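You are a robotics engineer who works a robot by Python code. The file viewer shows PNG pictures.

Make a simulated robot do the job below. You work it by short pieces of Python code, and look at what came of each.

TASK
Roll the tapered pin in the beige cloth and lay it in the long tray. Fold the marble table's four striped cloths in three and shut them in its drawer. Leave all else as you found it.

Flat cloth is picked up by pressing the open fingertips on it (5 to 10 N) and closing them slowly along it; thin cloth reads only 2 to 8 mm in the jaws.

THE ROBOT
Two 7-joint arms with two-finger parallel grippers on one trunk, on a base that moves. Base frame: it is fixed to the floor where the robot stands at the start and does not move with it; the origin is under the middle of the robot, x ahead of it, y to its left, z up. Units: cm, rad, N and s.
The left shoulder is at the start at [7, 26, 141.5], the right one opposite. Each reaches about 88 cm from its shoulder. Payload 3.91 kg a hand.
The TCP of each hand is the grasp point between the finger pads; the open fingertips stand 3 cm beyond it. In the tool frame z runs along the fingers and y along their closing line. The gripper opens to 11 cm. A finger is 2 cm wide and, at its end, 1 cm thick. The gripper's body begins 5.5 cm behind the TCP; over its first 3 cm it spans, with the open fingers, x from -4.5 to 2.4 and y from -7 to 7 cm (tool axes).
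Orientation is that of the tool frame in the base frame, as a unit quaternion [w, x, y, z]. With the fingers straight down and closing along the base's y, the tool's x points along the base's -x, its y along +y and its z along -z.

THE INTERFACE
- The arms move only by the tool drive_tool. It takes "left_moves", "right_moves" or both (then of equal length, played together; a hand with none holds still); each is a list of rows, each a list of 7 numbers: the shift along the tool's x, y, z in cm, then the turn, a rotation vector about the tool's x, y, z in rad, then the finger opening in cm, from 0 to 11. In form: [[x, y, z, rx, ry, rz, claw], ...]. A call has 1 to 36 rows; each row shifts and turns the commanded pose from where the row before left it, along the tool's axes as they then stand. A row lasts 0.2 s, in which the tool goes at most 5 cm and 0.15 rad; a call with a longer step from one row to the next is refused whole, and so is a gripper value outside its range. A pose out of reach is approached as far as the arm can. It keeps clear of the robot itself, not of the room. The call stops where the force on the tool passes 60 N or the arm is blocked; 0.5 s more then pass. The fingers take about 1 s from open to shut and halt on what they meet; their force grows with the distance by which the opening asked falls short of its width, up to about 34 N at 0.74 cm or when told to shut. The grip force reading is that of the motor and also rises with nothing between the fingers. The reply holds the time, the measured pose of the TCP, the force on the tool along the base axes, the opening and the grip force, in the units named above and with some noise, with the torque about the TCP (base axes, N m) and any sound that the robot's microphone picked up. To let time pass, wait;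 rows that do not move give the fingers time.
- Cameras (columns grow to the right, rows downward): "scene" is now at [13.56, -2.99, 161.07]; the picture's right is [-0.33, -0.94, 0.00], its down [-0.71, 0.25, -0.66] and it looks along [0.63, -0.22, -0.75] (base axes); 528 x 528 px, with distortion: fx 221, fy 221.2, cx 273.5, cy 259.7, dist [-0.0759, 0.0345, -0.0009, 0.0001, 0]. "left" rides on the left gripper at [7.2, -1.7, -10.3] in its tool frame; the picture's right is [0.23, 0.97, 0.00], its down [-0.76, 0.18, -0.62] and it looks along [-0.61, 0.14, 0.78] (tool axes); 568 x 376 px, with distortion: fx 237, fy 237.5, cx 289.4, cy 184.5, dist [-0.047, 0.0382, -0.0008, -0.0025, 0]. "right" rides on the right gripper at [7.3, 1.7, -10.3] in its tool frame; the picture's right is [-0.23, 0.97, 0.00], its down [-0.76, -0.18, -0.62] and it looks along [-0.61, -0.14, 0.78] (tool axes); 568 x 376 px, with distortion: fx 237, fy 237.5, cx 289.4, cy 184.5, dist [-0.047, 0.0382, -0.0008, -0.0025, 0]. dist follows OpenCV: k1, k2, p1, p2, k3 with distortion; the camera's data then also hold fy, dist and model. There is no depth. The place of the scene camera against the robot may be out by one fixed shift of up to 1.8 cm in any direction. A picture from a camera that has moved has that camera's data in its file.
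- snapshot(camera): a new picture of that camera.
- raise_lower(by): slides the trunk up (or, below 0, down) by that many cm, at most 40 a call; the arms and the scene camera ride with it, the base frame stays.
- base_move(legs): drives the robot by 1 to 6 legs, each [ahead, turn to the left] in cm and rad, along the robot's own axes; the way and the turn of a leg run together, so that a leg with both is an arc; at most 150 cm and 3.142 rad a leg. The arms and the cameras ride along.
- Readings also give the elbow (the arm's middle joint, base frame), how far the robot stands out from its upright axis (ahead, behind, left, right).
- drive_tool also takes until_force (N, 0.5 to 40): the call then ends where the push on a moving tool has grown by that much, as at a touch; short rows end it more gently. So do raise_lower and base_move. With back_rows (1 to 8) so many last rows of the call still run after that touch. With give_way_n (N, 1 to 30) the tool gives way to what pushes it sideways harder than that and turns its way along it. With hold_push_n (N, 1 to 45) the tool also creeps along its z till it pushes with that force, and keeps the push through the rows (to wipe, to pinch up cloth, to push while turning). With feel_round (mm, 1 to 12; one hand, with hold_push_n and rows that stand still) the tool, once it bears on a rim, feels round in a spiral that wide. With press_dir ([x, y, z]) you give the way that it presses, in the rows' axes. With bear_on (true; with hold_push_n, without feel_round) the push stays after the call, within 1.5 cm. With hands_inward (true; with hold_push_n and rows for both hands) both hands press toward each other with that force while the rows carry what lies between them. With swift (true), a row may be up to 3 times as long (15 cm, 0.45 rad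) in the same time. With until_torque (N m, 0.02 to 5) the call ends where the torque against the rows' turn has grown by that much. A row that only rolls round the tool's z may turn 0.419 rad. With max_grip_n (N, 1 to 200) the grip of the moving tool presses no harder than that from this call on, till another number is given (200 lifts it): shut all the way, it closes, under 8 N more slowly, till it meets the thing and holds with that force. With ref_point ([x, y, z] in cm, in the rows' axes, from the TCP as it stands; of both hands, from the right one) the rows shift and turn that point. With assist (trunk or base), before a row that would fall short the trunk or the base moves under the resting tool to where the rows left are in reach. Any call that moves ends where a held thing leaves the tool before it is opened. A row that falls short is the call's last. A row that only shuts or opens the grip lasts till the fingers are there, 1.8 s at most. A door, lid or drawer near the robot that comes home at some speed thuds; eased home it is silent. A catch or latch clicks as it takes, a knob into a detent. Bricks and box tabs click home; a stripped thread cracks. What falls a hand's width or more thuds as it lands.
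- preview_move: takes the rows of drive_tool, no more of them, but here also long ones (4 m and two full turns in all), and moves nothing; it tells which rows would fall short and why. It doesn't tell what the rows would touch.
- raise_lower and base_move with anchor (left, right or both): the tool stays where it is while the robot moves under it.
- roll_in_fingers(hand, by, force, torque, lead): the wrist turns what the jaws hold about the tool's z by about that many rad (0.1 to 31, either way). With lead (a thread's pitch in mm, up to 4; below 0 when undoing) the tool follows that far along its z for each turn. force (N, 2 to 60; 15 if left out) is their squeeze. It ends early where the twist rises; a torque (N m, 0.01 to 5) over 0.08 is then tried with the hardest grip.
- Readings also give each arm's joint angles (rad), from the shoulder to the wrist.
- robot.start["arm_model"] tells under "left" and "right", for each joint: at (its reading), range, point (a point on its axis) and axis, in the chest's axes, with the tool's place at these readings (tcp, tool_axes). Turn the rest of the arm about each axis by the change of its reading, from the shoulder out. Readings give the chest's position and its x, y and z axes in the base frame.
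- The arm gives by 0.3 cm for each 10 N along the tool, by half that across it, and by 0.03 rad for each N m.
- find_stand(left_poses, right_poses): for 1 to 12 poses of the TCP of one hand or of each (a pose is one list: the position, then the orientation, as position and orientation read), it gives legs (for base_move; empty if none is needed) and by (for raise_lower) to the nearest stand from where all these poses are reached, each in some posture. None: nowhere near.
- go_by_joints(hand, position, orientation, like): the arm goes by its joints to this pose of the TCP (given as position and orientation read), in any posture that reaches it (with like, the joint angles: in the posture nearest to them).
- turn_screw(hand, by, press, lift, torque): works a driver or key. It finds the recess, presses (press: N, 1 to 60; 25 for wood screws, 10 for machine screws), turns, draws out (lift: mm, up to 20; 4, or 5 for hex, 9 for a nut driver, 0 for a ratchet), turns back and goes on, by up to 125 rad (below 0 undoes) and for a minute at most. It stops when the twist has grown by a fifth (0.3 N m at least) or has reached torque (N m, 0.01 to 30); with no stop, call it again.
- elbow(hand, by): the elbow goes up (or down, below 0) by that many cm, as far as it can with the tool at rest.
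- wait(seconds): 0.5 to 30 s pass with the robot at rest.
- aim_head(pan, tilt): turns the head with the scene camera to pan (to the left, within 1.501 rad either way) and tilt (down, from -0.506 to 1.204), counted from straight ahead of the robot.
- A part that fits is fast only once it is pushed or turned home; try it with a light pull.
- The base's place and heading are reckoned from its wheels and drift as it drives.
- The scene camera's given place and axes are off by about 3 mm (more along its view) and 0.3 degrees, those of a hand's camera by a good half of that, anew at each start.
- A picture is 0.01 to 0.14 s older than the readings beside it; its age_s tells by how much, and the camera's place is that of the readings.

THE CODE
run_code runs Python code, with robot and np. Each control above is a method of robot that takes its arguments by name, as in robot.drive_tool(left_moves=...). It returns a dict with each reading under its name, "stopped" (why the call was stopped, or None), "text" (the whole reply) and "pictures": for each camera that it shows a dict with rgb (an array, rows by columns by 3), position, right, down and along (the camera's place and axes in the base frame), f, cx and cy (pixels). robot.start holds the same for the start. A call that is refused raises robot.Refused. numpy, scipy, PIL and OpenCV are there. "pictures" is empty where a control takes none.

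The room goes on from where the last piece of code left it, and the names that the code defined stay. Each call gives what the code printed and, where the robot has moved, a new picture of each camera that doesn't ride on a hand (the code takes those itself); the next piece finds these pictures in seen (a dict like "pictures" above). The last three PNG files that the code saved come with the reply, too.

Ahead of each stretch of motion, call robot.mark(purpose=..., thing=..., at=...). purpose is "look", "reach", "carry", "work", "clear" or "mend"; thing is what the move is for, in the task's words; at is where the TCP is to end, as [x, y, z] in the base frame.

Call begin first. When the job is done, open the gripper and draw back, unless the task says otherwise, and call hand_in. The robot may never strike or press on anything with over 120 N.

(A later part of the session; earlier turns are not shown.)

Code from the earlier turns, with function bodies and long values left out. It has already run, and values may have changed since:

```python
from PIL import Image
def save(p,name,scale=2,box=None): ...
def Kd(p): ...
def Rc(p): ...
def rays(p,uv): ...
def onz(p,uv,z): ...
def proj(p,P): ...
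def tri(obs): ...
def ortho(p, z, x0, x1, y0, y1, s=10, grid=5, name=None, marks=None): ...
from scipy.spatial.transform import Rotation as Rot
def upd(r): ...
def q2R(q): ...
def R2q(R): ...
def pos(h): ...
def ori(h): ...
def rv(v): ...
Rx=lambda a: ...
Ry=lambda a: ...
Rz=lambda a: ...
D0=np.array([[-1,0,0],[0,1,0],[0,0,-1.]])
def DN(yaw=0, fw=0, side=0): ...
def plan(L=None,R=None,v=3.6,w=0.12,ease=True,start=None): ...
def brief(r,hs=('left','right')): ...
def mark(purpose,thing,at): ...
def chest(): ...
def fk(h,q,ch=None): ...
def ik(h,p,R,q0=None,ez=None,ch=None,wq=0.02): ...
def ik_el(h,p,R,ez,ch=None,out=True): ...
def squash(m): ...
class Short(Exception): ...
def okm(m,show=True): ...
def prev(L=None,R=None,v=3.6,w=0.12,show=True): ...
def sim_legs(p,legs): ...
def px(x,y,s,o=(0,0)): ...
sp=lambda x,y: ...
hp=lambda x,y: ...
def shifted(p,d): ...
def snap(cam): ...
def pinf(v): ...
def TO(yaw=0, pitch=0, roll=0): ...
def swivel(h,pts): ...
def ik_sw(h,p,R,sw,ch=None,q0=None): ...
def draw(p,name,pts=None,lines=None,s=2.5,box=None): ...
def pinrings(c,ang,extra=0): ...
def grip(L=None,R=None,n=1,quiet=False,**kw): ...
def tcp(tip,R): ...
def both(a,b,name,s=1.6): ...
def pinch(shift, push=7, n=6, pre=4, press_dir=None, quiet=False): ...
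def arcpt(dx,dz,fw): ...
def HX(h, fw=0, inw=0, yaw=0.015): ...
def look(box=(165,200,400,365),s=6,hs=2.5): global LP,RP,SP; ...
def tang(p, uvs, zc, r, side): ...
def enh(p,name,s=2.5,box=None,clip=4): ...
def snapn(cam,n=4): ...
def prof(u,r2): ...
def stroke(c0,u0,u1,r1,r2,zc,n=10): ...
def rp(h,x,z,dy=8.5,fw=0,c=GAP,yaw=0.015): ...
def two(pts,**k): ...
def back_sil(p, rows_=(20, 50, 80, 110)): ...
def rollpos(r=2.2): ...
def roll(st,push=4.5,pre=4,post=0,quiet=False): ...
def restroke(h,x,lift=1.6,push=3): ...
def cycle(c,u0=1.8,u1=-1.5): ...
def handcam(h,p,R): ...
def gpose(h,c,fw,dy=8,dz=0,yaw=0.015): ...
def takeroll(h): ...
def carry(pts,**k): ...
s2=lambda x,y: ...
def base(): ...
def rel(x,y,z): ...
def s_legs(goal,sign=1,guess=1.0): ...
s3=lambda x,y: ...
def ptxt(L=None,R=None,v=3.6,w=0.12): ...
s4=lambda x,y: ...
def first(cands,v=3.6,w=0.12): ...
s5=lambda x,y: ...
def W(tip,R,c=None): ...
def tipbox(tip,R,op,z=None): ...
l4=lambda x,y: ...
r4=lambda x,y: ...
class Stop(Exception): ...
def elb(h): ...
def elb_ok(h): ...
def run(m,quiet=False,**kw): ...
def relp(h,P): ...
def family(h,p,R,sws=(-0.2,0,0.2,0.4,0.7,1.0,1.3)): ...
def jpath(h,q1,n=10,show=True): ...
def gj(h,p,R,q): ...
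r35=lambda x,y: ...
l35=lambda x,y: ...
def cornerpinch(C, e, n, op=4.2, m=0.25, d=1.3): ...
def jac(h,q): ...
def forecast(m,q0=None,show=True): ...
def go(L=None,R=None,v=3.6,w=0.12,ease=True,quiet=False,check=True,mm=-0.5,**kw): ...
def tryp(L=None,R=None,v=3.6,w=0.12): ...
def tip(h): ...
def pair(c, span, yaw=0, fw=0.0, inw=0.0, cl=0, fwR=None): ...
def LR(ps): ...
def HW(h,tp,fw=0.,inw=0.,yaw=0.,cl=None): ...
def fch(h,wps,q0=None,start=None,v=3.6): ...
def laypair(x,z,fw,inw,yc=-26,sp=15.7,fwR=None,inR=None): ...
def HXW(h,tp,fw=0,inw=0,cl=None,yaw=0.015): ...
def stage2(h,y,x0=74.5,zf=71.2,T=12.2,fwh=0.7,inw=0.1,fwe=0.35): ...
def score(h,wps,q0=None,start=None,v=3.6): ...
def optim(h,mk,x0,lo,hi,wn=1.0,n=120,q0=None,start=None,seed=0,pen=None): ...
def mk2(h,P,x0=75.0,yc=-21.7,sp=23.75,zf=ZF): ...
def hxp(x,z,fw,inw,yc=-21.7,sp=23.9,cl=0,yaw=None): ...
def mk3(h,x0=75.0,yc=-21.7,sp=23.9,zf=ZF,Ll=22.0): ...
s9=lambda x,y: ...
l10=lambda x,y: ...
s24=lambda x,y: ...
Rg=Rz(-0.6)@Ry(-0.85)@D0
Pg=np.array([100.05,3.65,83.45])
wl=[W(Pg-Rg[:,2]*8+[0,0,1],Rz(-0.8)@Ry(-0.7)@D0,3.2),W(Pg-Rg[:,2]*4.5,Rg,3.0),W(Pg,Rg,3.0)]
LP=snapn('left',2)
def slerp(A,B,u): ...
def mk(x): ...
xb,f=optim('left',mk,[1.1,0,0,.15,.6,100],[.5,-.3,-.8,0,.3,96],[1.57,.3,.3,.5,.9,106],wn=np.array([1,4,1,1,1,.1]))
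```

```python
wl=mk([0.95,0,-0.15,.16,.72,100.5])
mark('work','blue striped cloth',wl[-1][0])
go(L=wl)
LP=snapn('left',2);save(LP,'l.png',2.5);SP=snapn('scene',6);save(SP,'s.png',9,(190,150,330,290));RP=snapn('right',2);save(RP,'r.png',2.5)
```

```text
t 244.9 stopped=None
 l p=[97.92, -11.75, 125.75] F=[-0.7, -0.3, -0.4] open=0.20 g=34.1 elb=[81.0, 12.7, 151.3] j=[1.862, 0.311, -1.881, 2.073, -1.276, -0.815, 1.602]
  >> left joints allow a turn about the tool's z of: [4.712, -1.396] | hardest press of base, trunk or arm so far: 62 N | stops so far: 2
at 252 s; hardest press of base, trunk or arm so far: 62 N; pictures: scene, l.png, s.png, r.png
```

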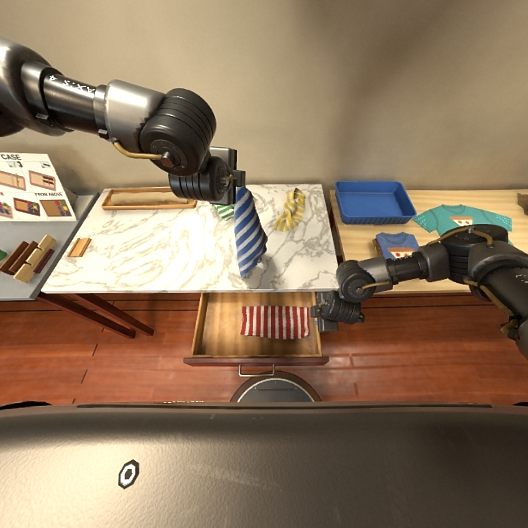

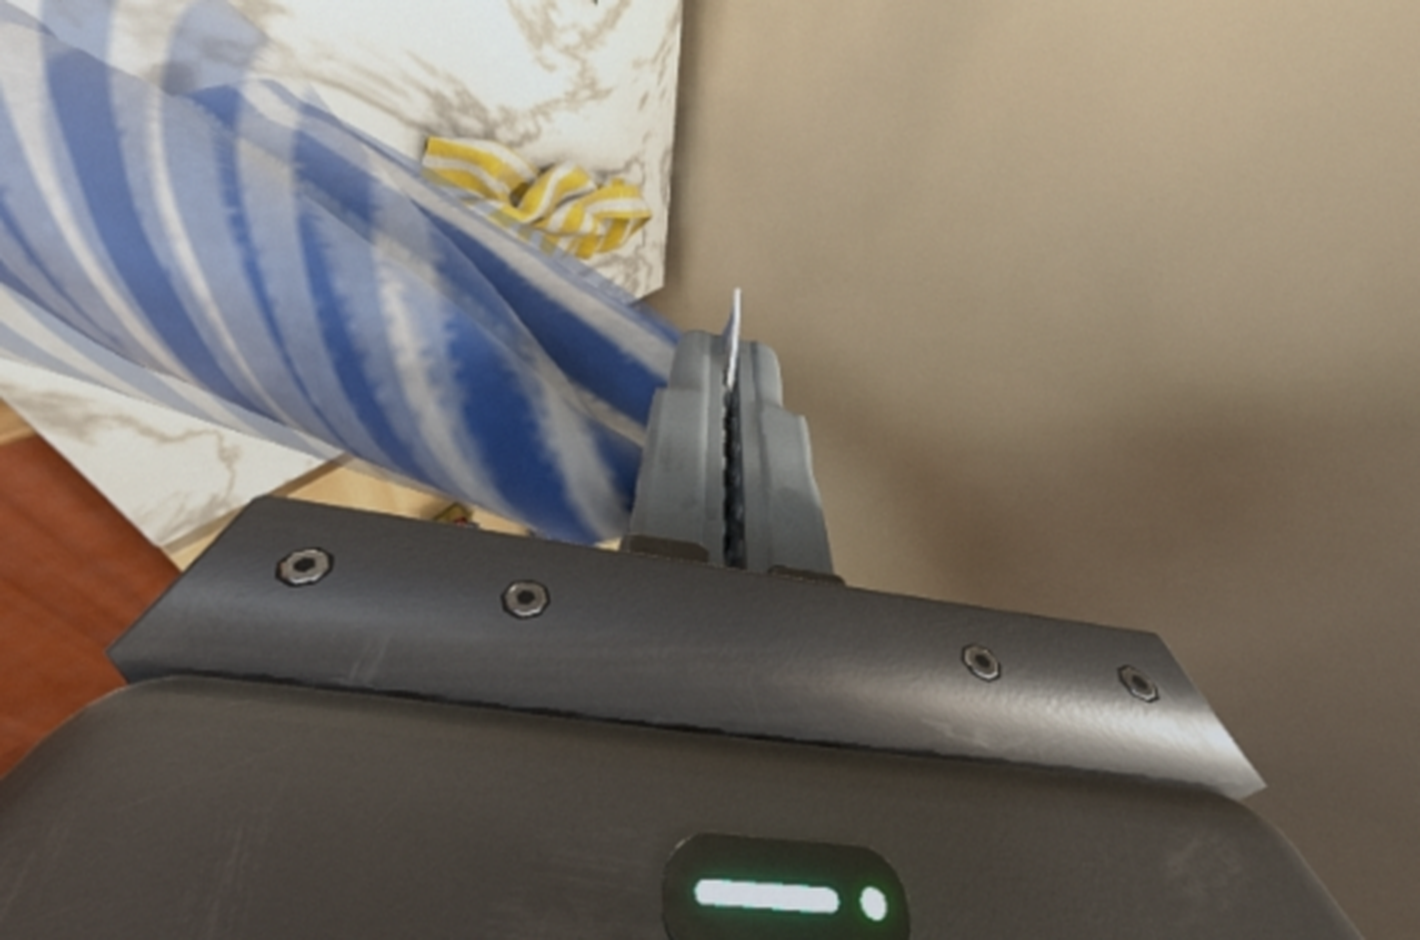

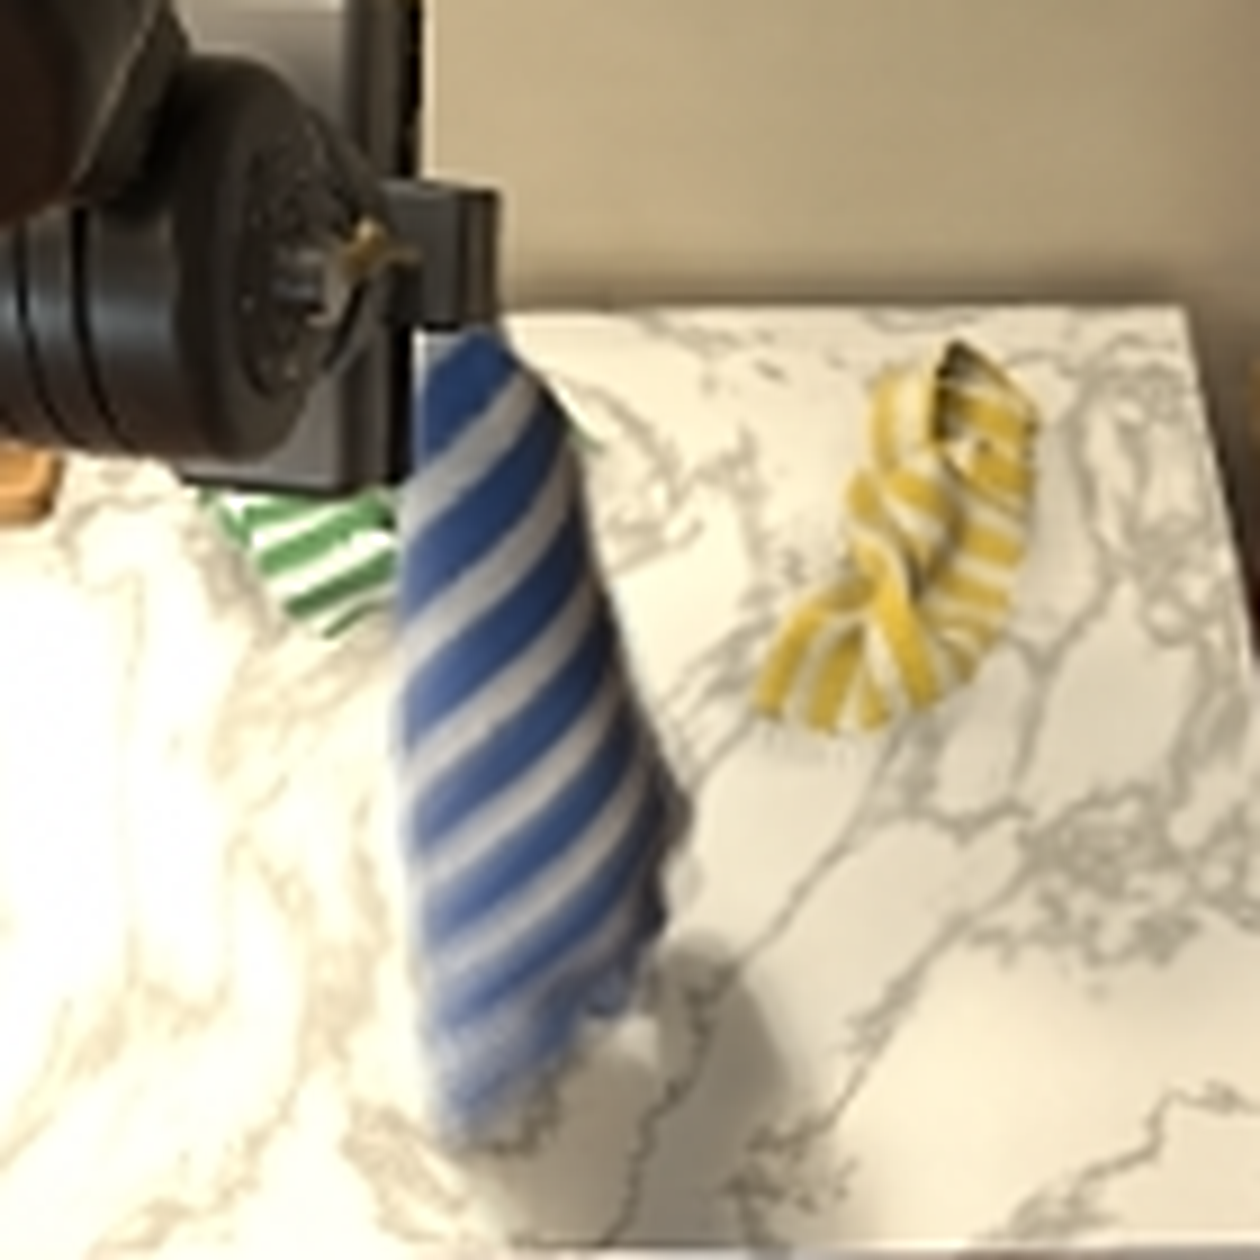

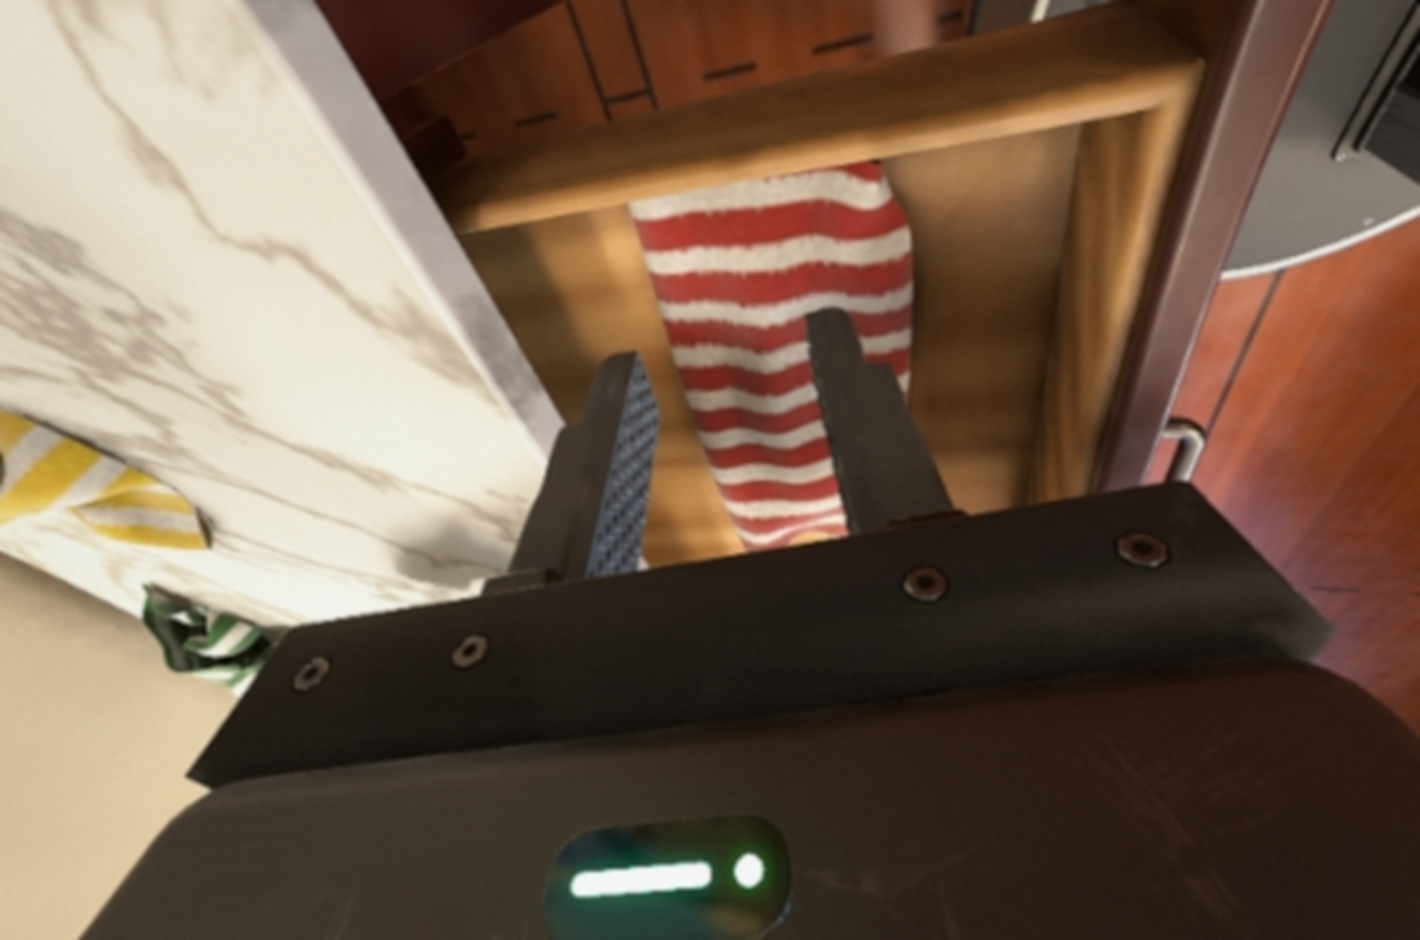

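```python
r=upd(robot.wait(seconds=2))
LP=snap('left');save(LP,'l.png',2.5);SP=snapn('scene',3);save(SP,'s.png',12,(200,175,300,290))
```

```text
at 256 s; hardest press of base, trunk or arm so far: 62 N; pictures: scene, l.png, s.png
```

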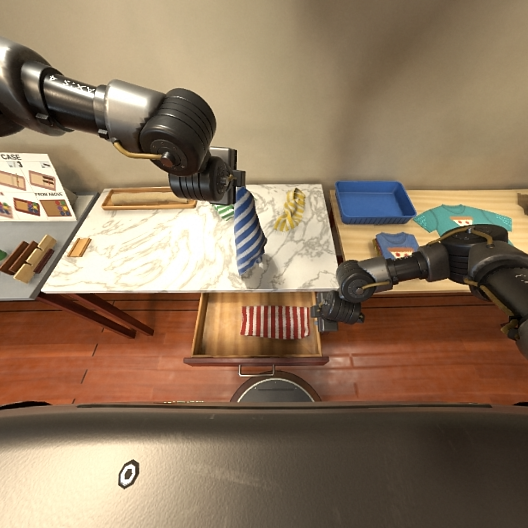

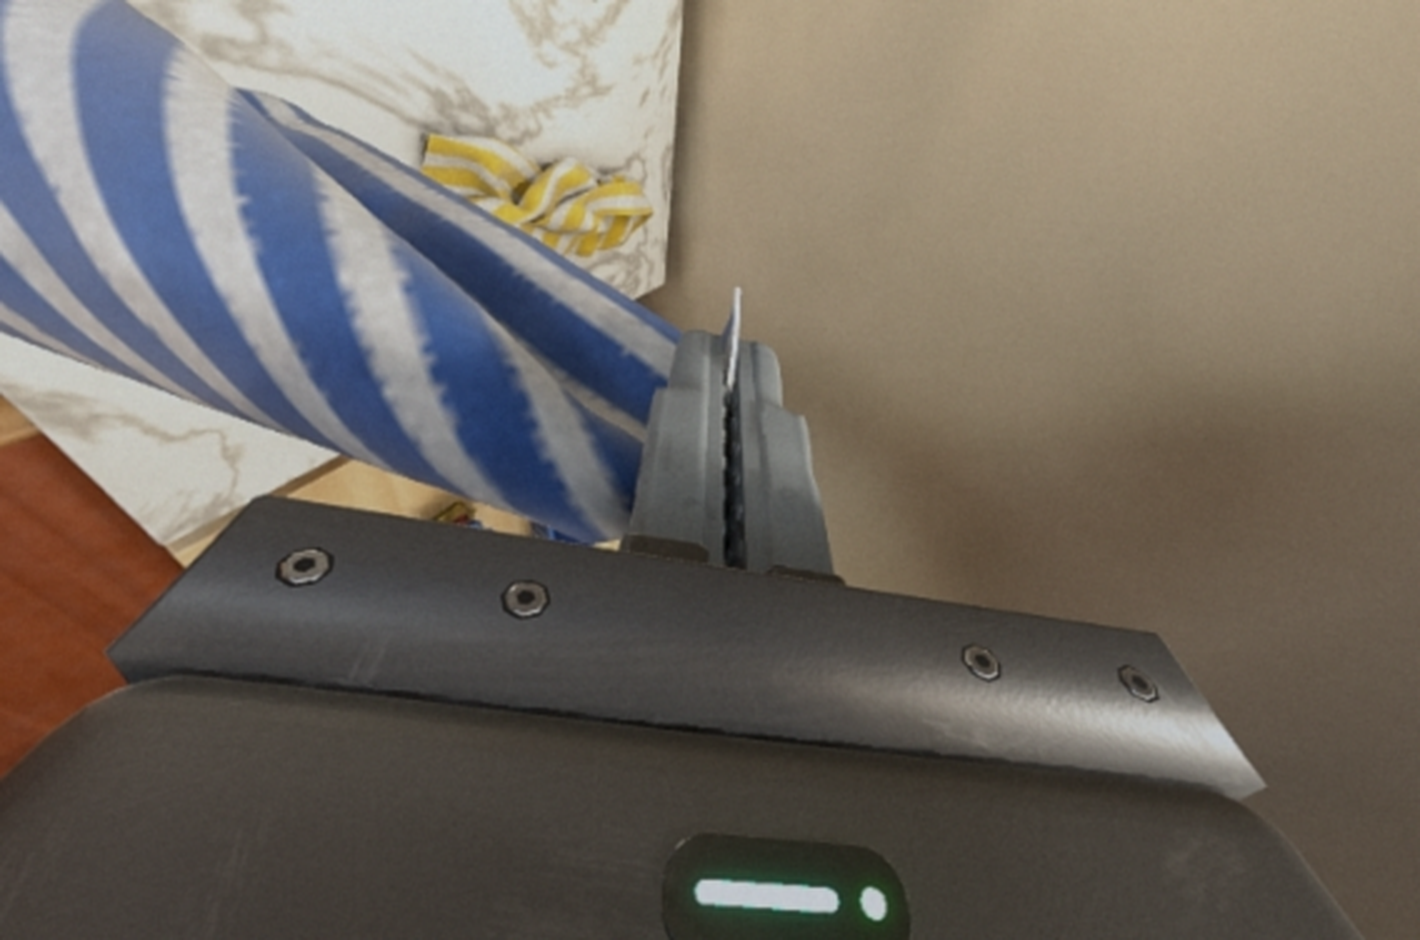

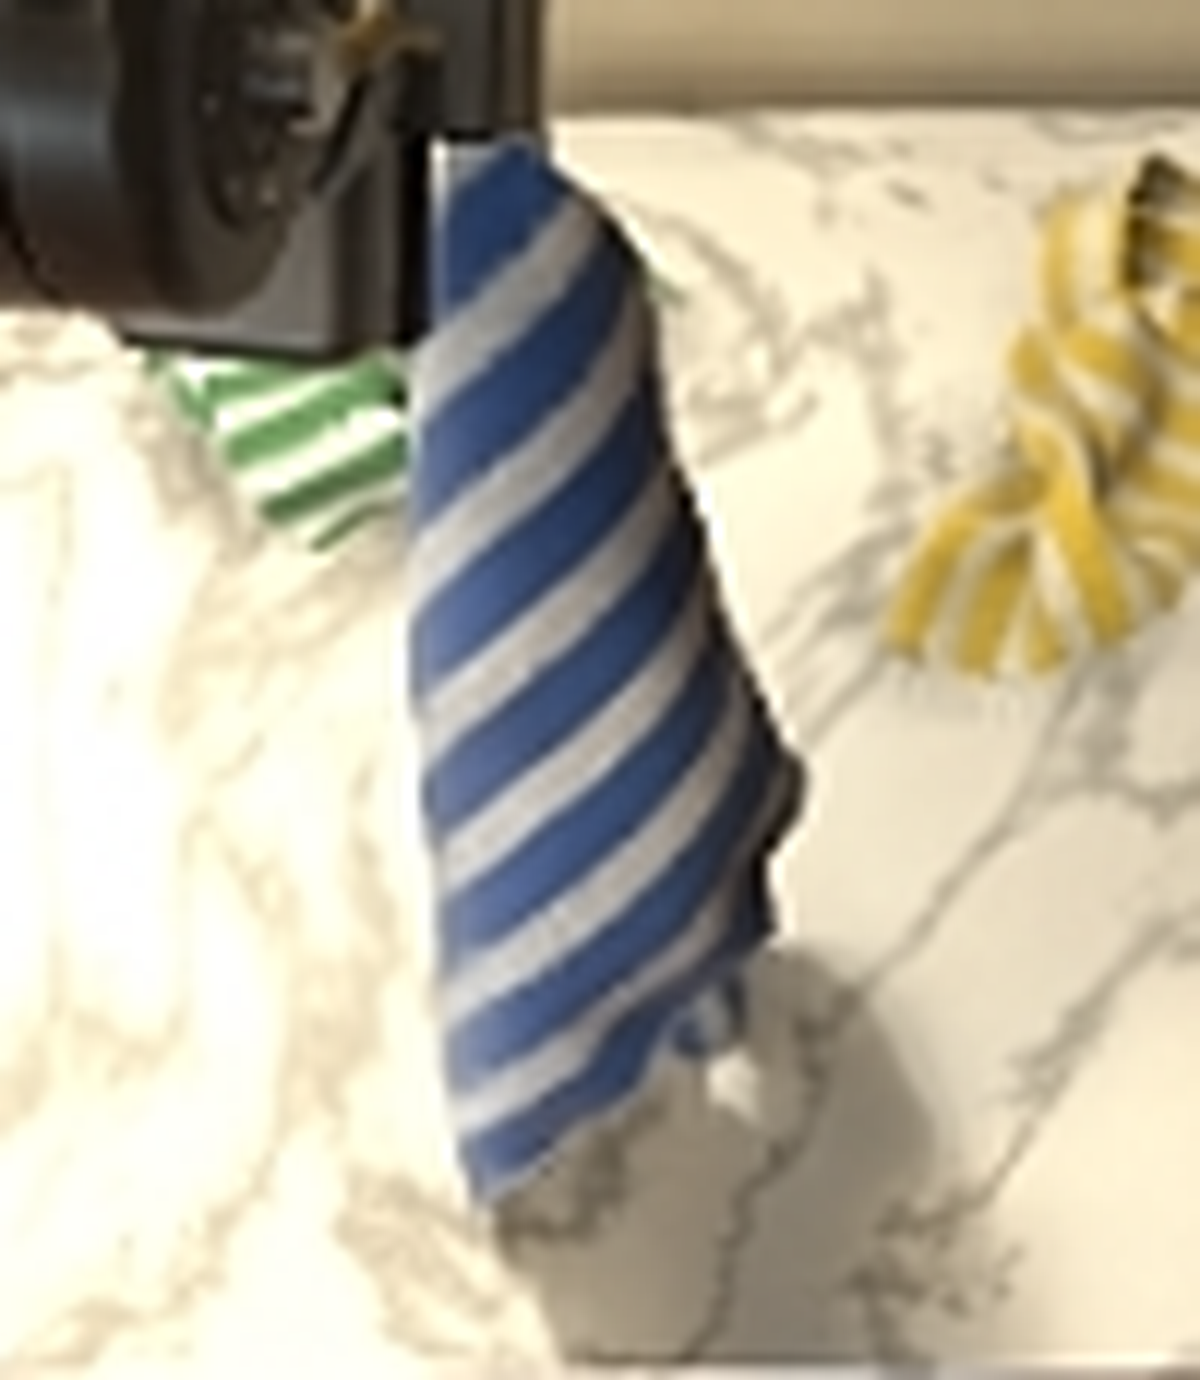

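```python
s12=lambda x,y:px(x,y,12,(200,175))
C0=tip('left');print(C0)
for uv in ((485,1205),(800,790),(770,940),(700,1050)):
    print(uv,[ (z,onz(SP,[s12(*uv)],z)[0].round(1).tolist(),round(float(np.linalg.norm(onz(SP,[s12(*uv)],z)[0]-C0)),1)) for z in (83,88,92,95,98,101)])
# silhouette plane from left camera
o=np.array(LP['position']);print(o)
for uv in ((0,330),(250,415),(500,510),(120,0),(240,90),(400,235),(680,340),(450,190)):
    print(uv,rays(LP,[hp(*uv)]))
```

```text
[100.42 -12.14 123.94]
(485, 1205) [(83, [94.5, -8.1, 83.0], 41.6), (88, [91.7, -9.0, 88.0], 37.1), (92, [89.6, -9.7, 92.0], 33.8), (95, [87.9, -10.3, 95.0], 31.6), (98, [86.3, -10.8, 98.0], 29.6), (101, [84.6, -11.3, 101.0], 27.9)]
(800, 790) [(83, [111.8, -18.2, 83.0], 42.9), (88, [107.9, -18.4, 88.0], 37.2), (92, [104.8, -18.6, 92.0], 32.9), (95, [102.5, -18.7, 95.0], 29.7), (98, [100.2, -18.8, 98.0], 26.8), (101, [97.8, -19.0, 101.0], 24.1)]
(770, 940) [(83, [105.1, -17.3, 83.0], 41.5), (88, [101.7, -17.6, 88.0], 36.4), (92, [98.9, -17.8, 92.0], 32.5), (95, [96.9, -17.9, 95.0], 29.7), (98, [94.8, -18.1, 98.0], 27.2), (101, [92.8, -18.3, 101.0], 25.0)]
(700, 1050) [(83, [100.6, -15.0, 83.0], 41.0), (88, [97.4, -15.4, 88.0], 36.2), (92, [94.9, -15.8, 92.0], 32.6), (95, [93.0, -16.0, 95.0], 30.1), (98, [91.2, -16.3, 98.0], 27.9), (101, [89.3, -16.6, 101.0], 25.9)]
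[ 89.85  -3.24 130.36]
(0, 330) [[ 0.02 -0.46 -0.89]]
(250, 415) [[ 0.15 -0.59 -0.79]]
(500, 510) [[ 0.33 -0.76 -0.56]]
(120, 0) [[ 0.27 -0.2  -0.94]]
(240, 90) [[ 0.32 -0.27 -0.91]]
(400, 235) [[ 0.41 -0.43 -0.81]]
(680, 340) [[ 0.67 -0.56 -0.49]]
(450, 190) [[ 0.49 -0.38 -0.79]]
at 256 s; hardest press of base, trunk or arm so far: 62 N; pictures: none, as the robot has not moved
```

```python
wl=[W([100.5,-12,124.5],HX('left',0.95,0,-0.6),0),W([100.5,-12,124.5],HX('left',0.95,0,-1.15),0)]
def mk(x): return [W([84,-35,94],HX('right',x[0],x[1],0),4.2),W([95,-30,100],HX('right',x[2],x[3],x[4]),4.2)]
xb,f=optim('right',mk,[.35,.5,.5,1.0,0],[0,0,0,.7,-.5],[1,1,1.2,1.3,.3],wn=np.array([1,1,1,2,3]))
print(f['Q'][::2].round(2));print(f['E'][::2].round(0).tolist());wr=mk(xb);f=tryp(wl,wr);print(wr[-1][1].round(2))
```

```text
right x [0.35 0.5  0.5  1.   0.  ] J 9.4 marg 24.3 err 0.00 lim 0.51
[[ 1.09  0.48 -1.96  1.95 -0.85 -0.83  1.22]
 [ 1.12  0.65 -1.92  2.   -0.57 -0.69  0.89]
 [ 1.12  0.76 -1.86  1.95 -0.37 -0.45  0.65]
 [ 1.11  0.77 -1.81  1.82 -0.24 -0.16  0.52]
 [ 1.09  0.71 -1.77  1.61 -0.15  0.13  0.46]]
[[37.0, 41.0, 124.0], [35.0, 47.0, 127.0], [33.0, 50.0, 128.0], [33.0, 51.0, 128.0], [34.0, 49.0, 127.0]]
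10 every row is in reach
  fc left margin 19.6 at [ 41.71  36.58 150.53] end [ 35.99  49.3  144.35] q [ 1.68  0.75 -1.75  1.79 -0.5   0.14 -0.03] err 0.00
  fc right margin 24.3 at [ 37.13  41.29 124.45] end [ 34.08  47.95 126.48] q [ 1.08  0.68 -1.75  1.55 -0.12  0.2   0.45] err 0.00
[[ 0.4  -0.88  0.26]
 [-0.54  0.    0.84]
 [-0.74 -0.48 -0.47]]
at 256 s; hardest press of base, trunk or arm so far: 62 N; pictures: scene
```

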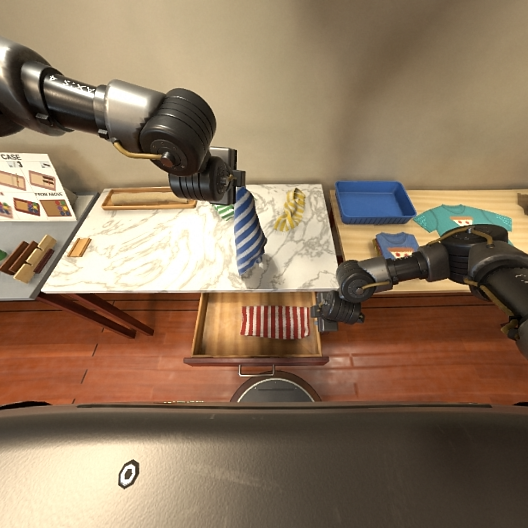

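```python
wr=[W([84,-35,94],HX('right',.15,.5,-.15),4.2),W([94,-29,100],HX('right',0,1.0,-.35),4.2)]
tryp(wl,wr)
mark('reach','blue striped cloth',wr[-1][0])
go(L=wl,R=wr,v=3,w=0.09)
r=upd(robot.wait(seconds=1.5))
LP=snap('left');save(LP,'l.png',2.5);SP=snapn('scene',3);save(SP,'s.png',12,(200,175,310,290));RP=snap('right');save(RP,'r.png',2.5)
```

```text
10 every row is in reach
  fc left margin 19.6 at [ 41.71  36.58 150.53] end [ 35.99  49.3  144.35] q [ 1.68  0.75 -1.75  1.79 -0.5   0.14 -0.03] err 0.00
  fc right margin 24.1 at [ 37.25  41.13 124.54] end [ 33.48  48.   125.49] q [ 1.04  0.69 -1.63  1.65 -0.26  0.02  1.03] err 0.01
t 259.3 stopped=None
 l p=[99.54, -9.72, 126.19] F=[0.5, 0.5, -0.3] open=0.20 g=33.9 elb=[74.9, 27.6, 144.4] j=[1.689, 0.752, -1.758, 1.785, -0.497, 0.14, -0.019]
 r p=[93.11, -31.31, 101.64] F=[1.8, 0.6, 0.4] open=4.03 g=0.1 elb=[72.3, -69.8, 125.1] j=[1.025, 0.689, -1.613, 1.651, -0.271, 0.021, 1.019]
  >> left joints allow a turn about the tool's z of: [3.142, -3.142] | right joints allow a turn about the tool's z of: [2.269, -4.363] | hardest press of base, trunk or arm so far: 62 N | stops so far: 2
at 263 s; hardest press of base, trunk or arm so far: 62 N; pictures: scene, l.png, s.png, r.png
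```

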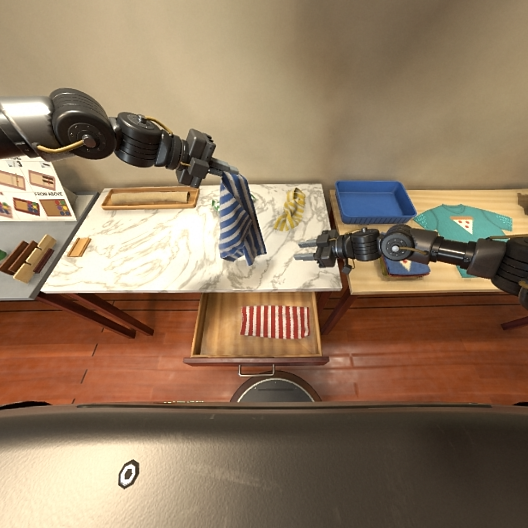

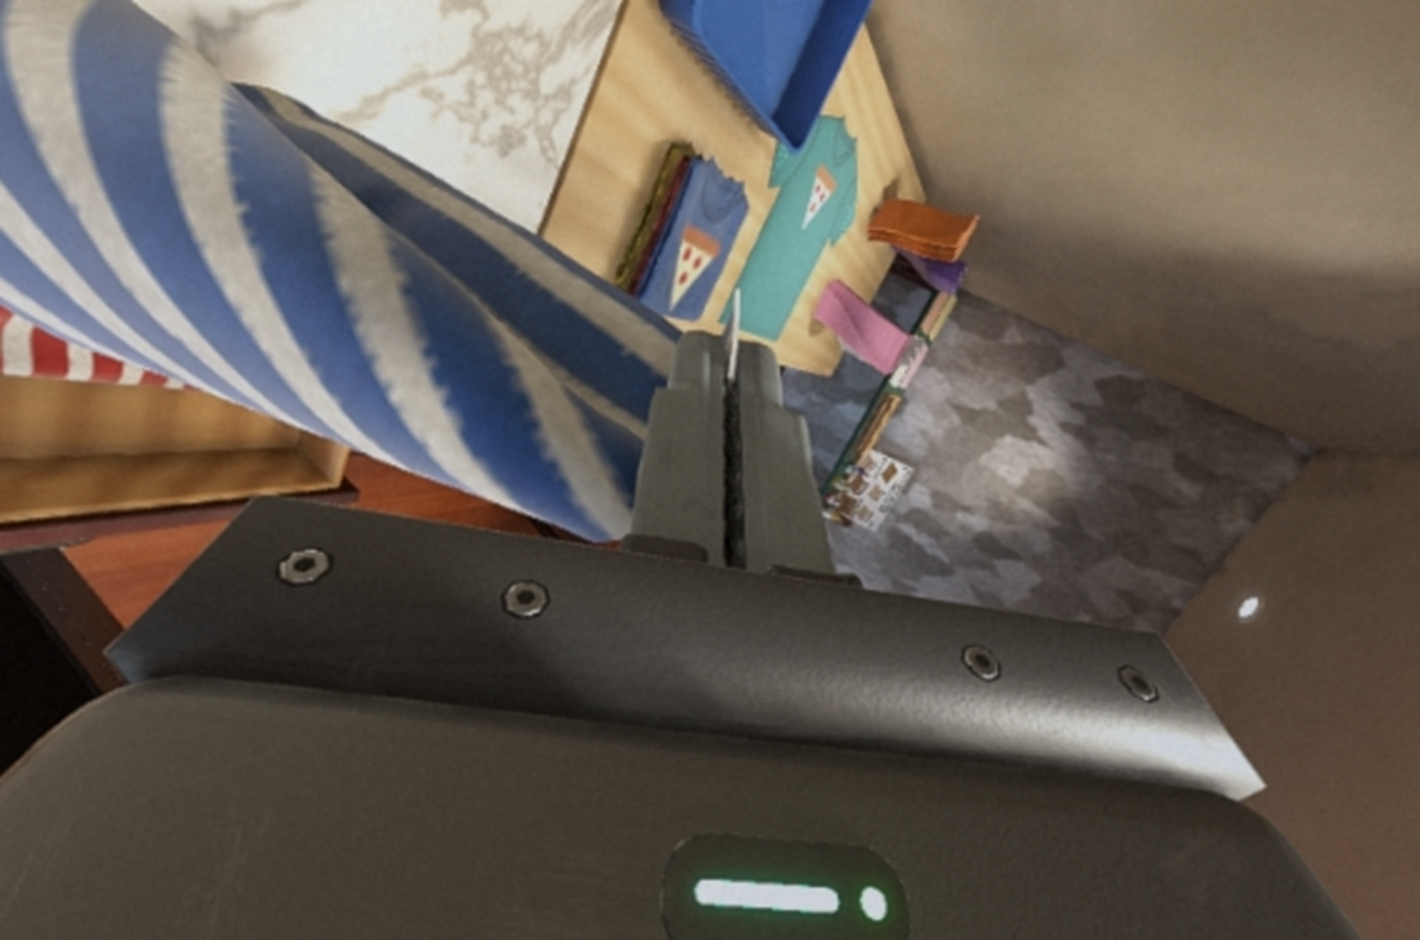

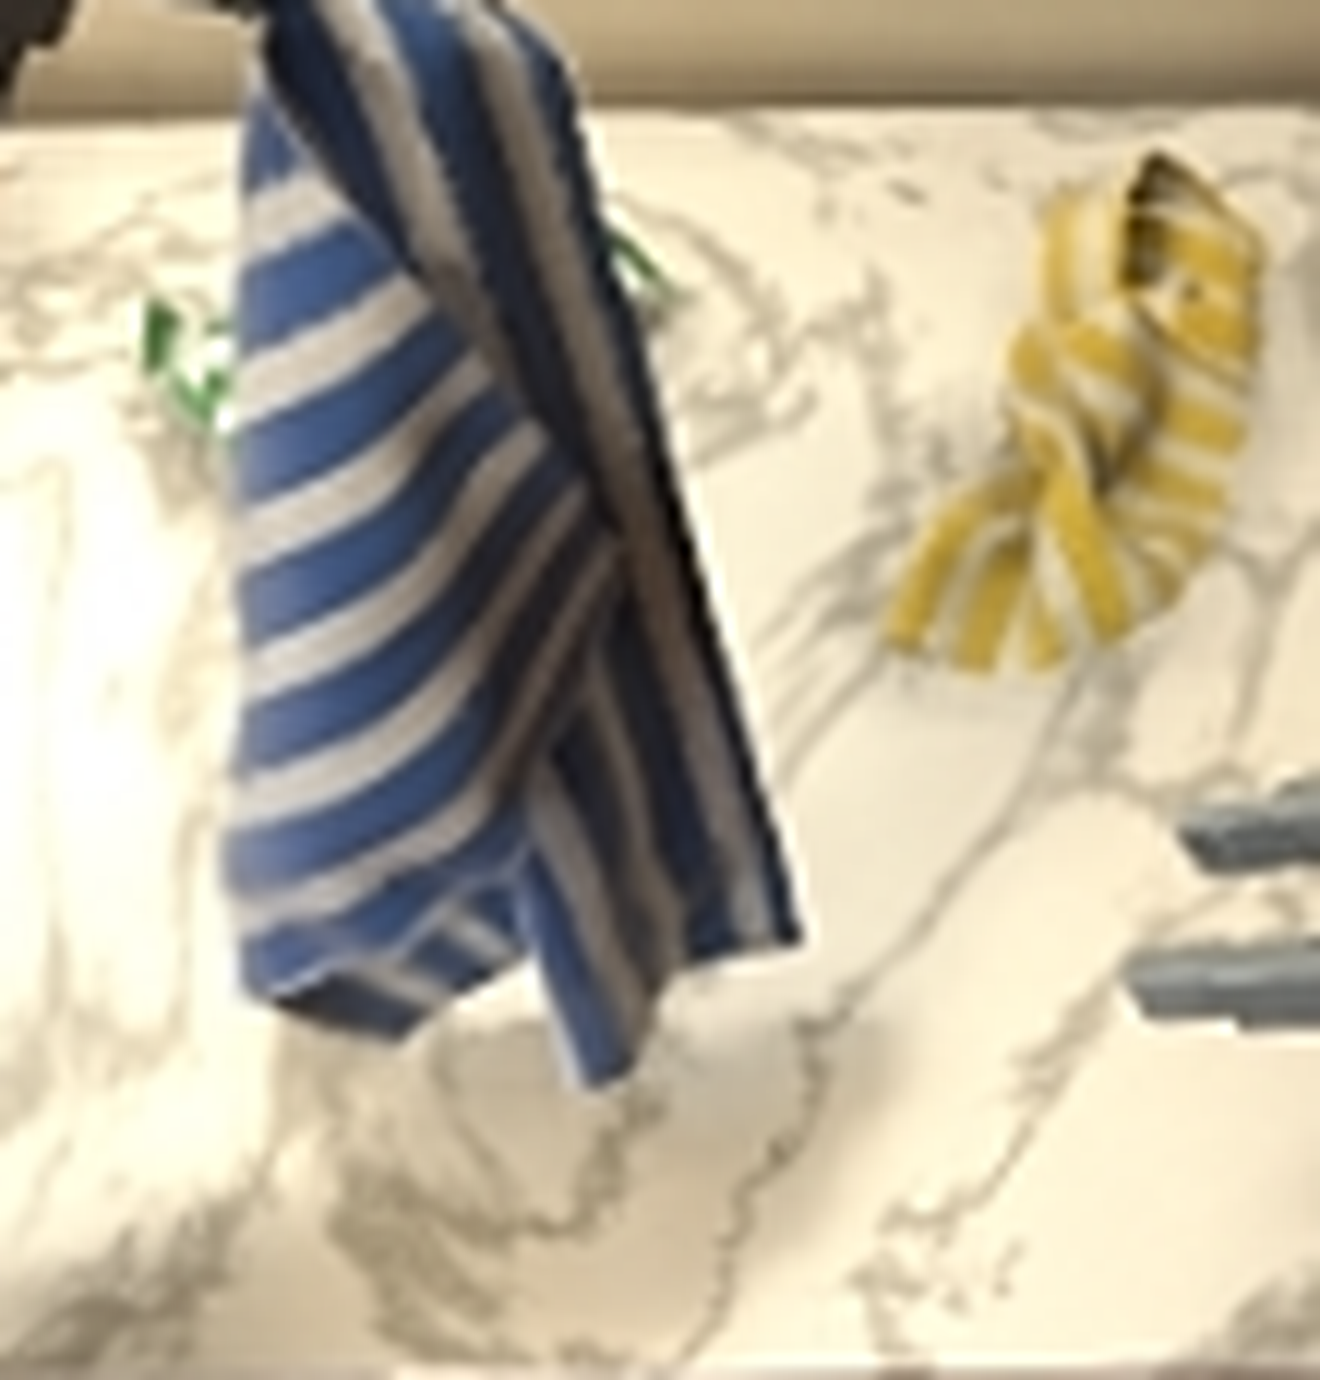

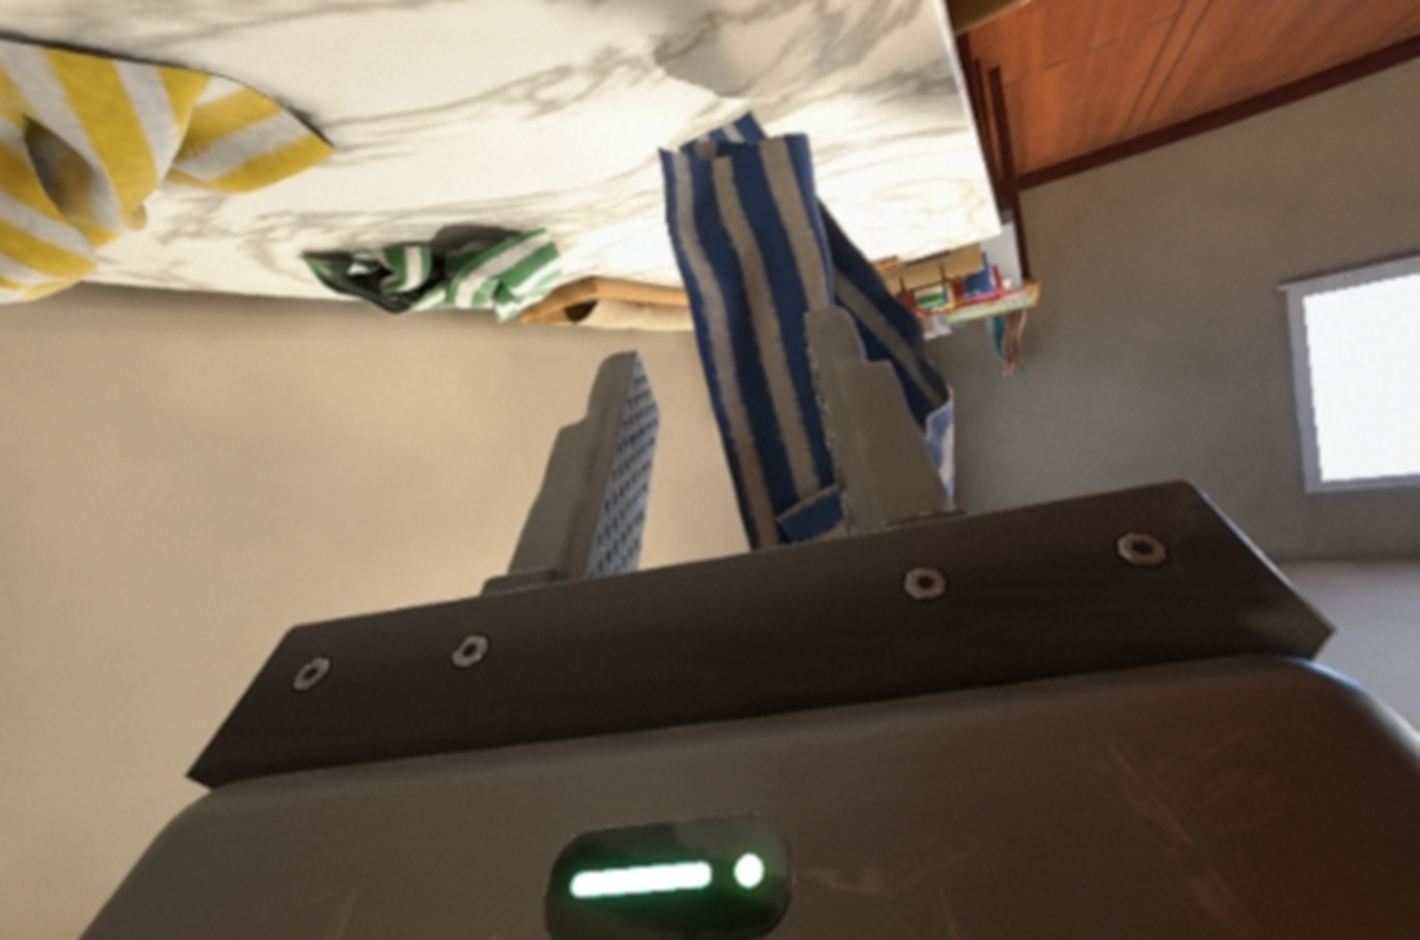

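```python
RP=snapn('right',3);SP=snapn('scene',4)
a=(np.array(Image.fromarray(RP['rgb']).crop((250,35,400,235)).resize((1050,1400),Image.LANCZOS))/255.)**0.55;Image.fromarray((a*255).astype('u1')).save('r.png')
a=(np.array(Image.fromarray(SP['rgb']).crop((210,165,280,275)).resize((980,1540),Image.LANCZOS))/255.)**0.55;Image.fromarray((a*255).astype('u1')).save('s.png')
print('D',tri([(RP,hp(777,520)),(SP,s12(620,540))]))
print('B',tri([(RP,hp(660,150)),(SP,s12(803,940))]))
print('fold',tri([(RP,hp(806,134)),(SP,s12(600,1085))]))
print('A',tri([(RP,hp(750,112)),(SP,s12(400,1038))]))
print('rim',tri([(RP,hp(952,398)),(SP,s12(400,945))]))
```

```text
D (array([100.16, -14.2 , 107.89]), [array([-2.3,  2.4]), array([-0.6,  1.3])])
B (array([100.24, -18.67,  89.67]), [array([-1.1,  1.3]), array([-0.1,  0.5])])
fold (array([ 95.33, -12.44,  88.83]), [array([-0.9,  1.1]), array([-0. ,  0.4])])
A (array([100.72,  -4.7 ,  83.03]), [array([-0.6,  0.8]), array([-0. ,  0.4])])
rim (array([ 90.88,  -8.82, 103.09]), [array([-0.8,  0.7]), array([-0. ,  0.5])])
at 263 s; hardest press of base, trunk or arm so far: 62 N; pictures: r.png, s.png
```

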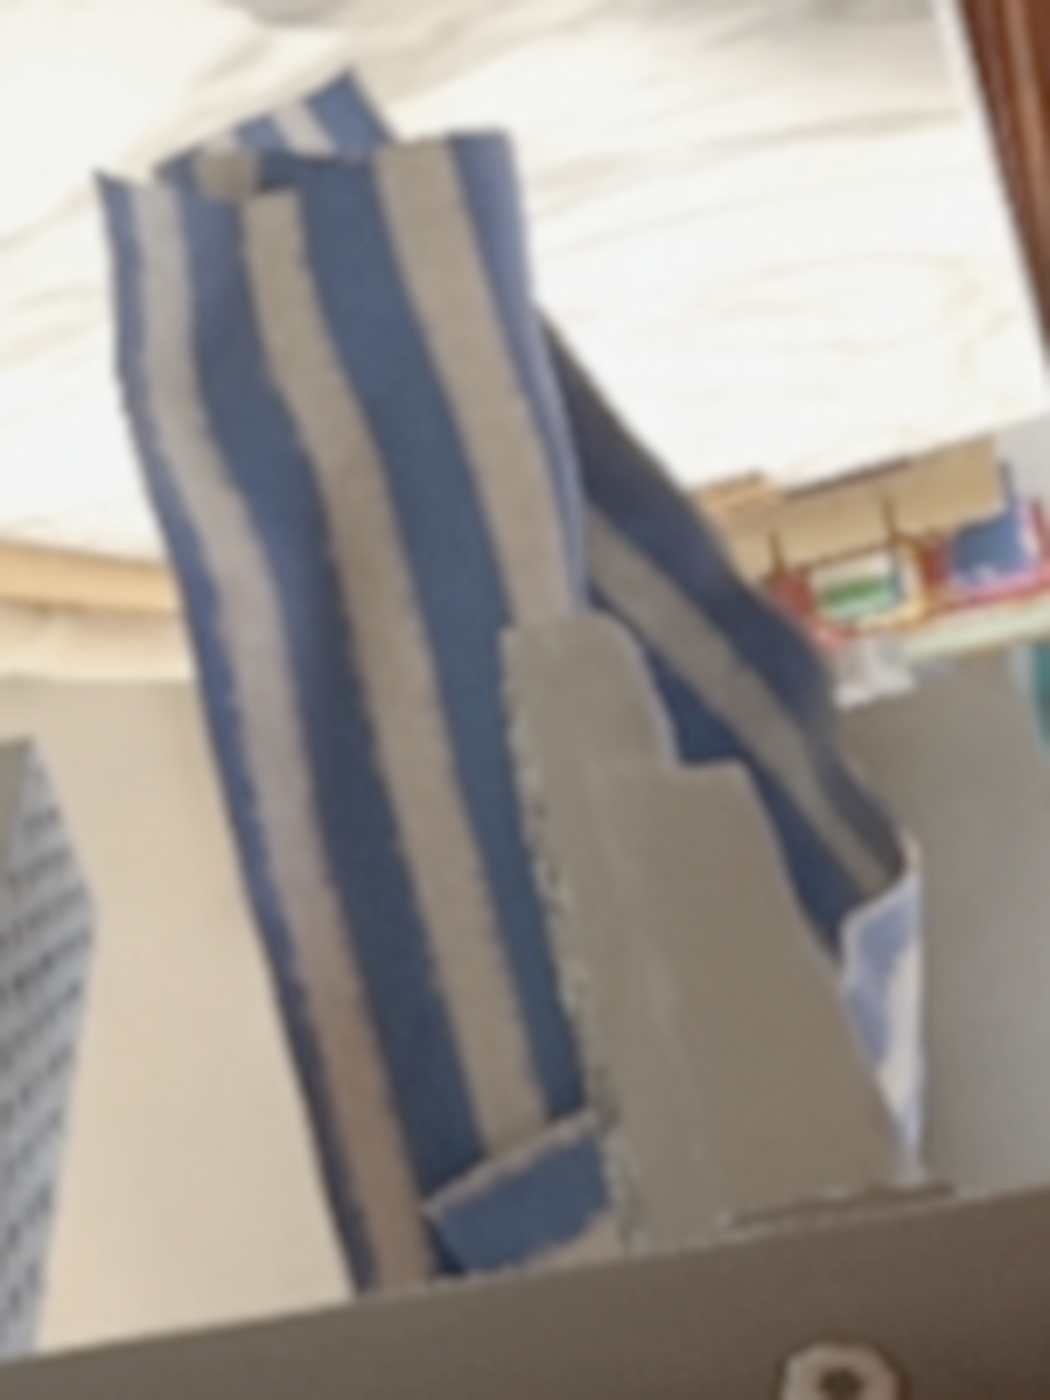

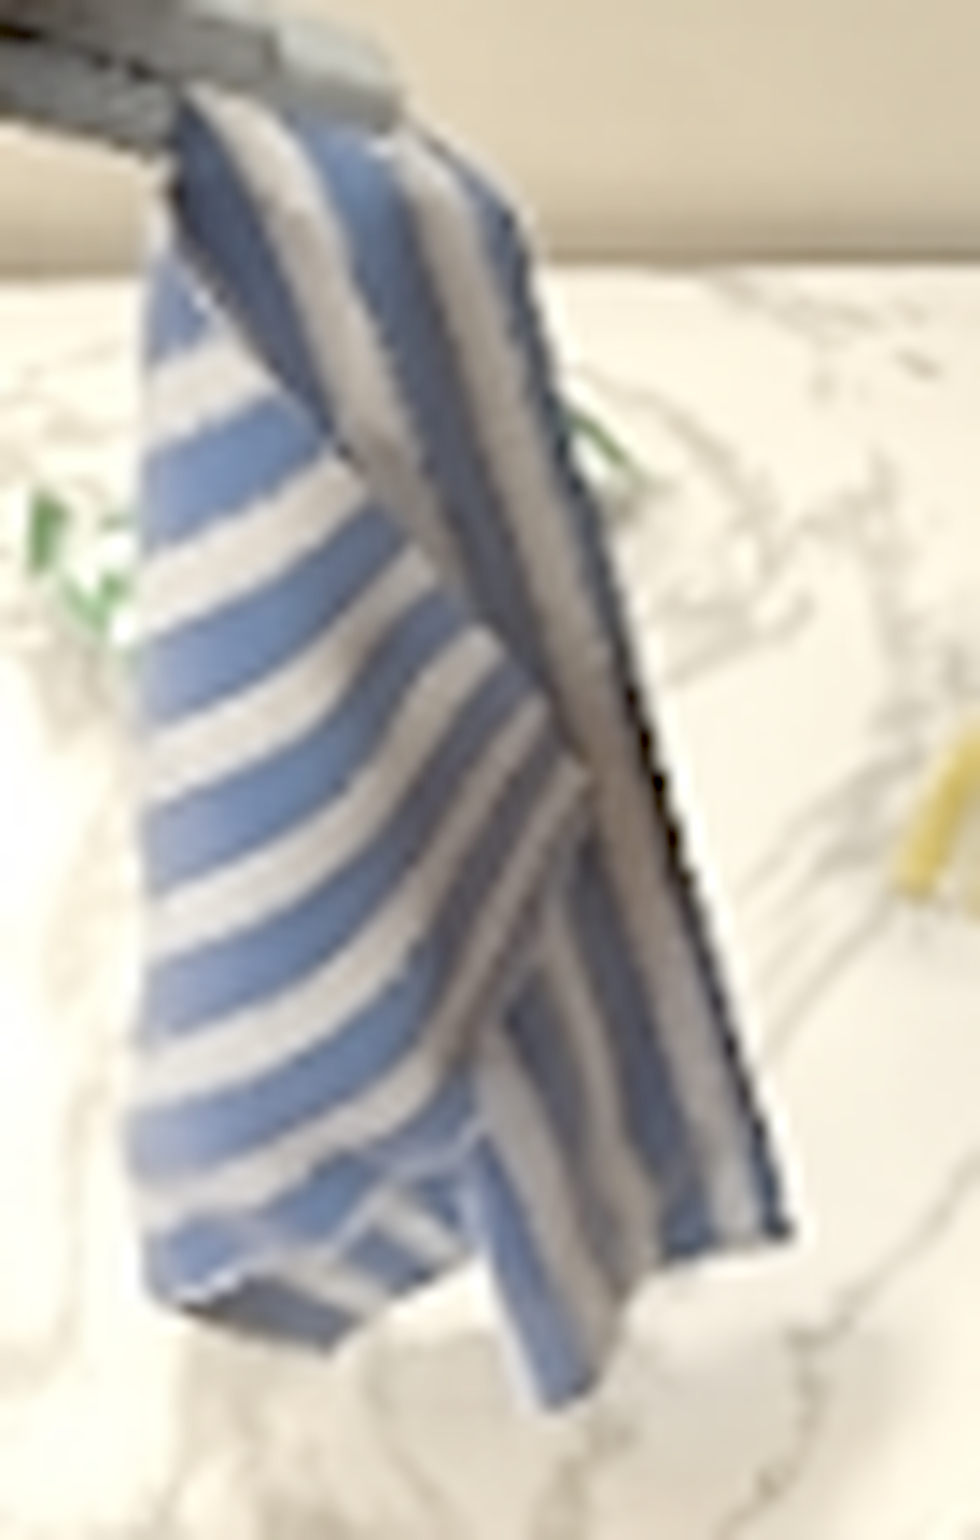

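```python
R0=ori('left');print(R0.round(2))
for a in (0.9,-0.9):
    R1=HX('left',1.2,0,-1.15)@Rz(a);print(a,R1[:,0].round(2),R1[:,2].round(2))
    if R1[2,0]>0: wl=[W([100.5,-12,125],R1,0)];tryp(wl,v=3,w=0.1)
```

```text
[[ 0.91  0.24  0.33]
 [ 0.41 -0.53 -0.74]
 [-0.    0.81 -0.58]]
0.9 [ 0.68 -0.01  0.73] [ 0.38 -0.85 -0.36]
11 every row is in reach
  fc left margin 32.5 at [ 35.86  49.46 144.25] end [ 34.2   51.51 141.44] q [ 1.6   0.83 -1.83  1.82 -0.14  0.15 -1.  ] err 0.00
-0.9 [ 0.45  0.51 -0.73] [ 0.38 -0.85 -0.36]
at 263 s; hardest press of base, trunk or arm so far: 62 N; pictures: scene
```

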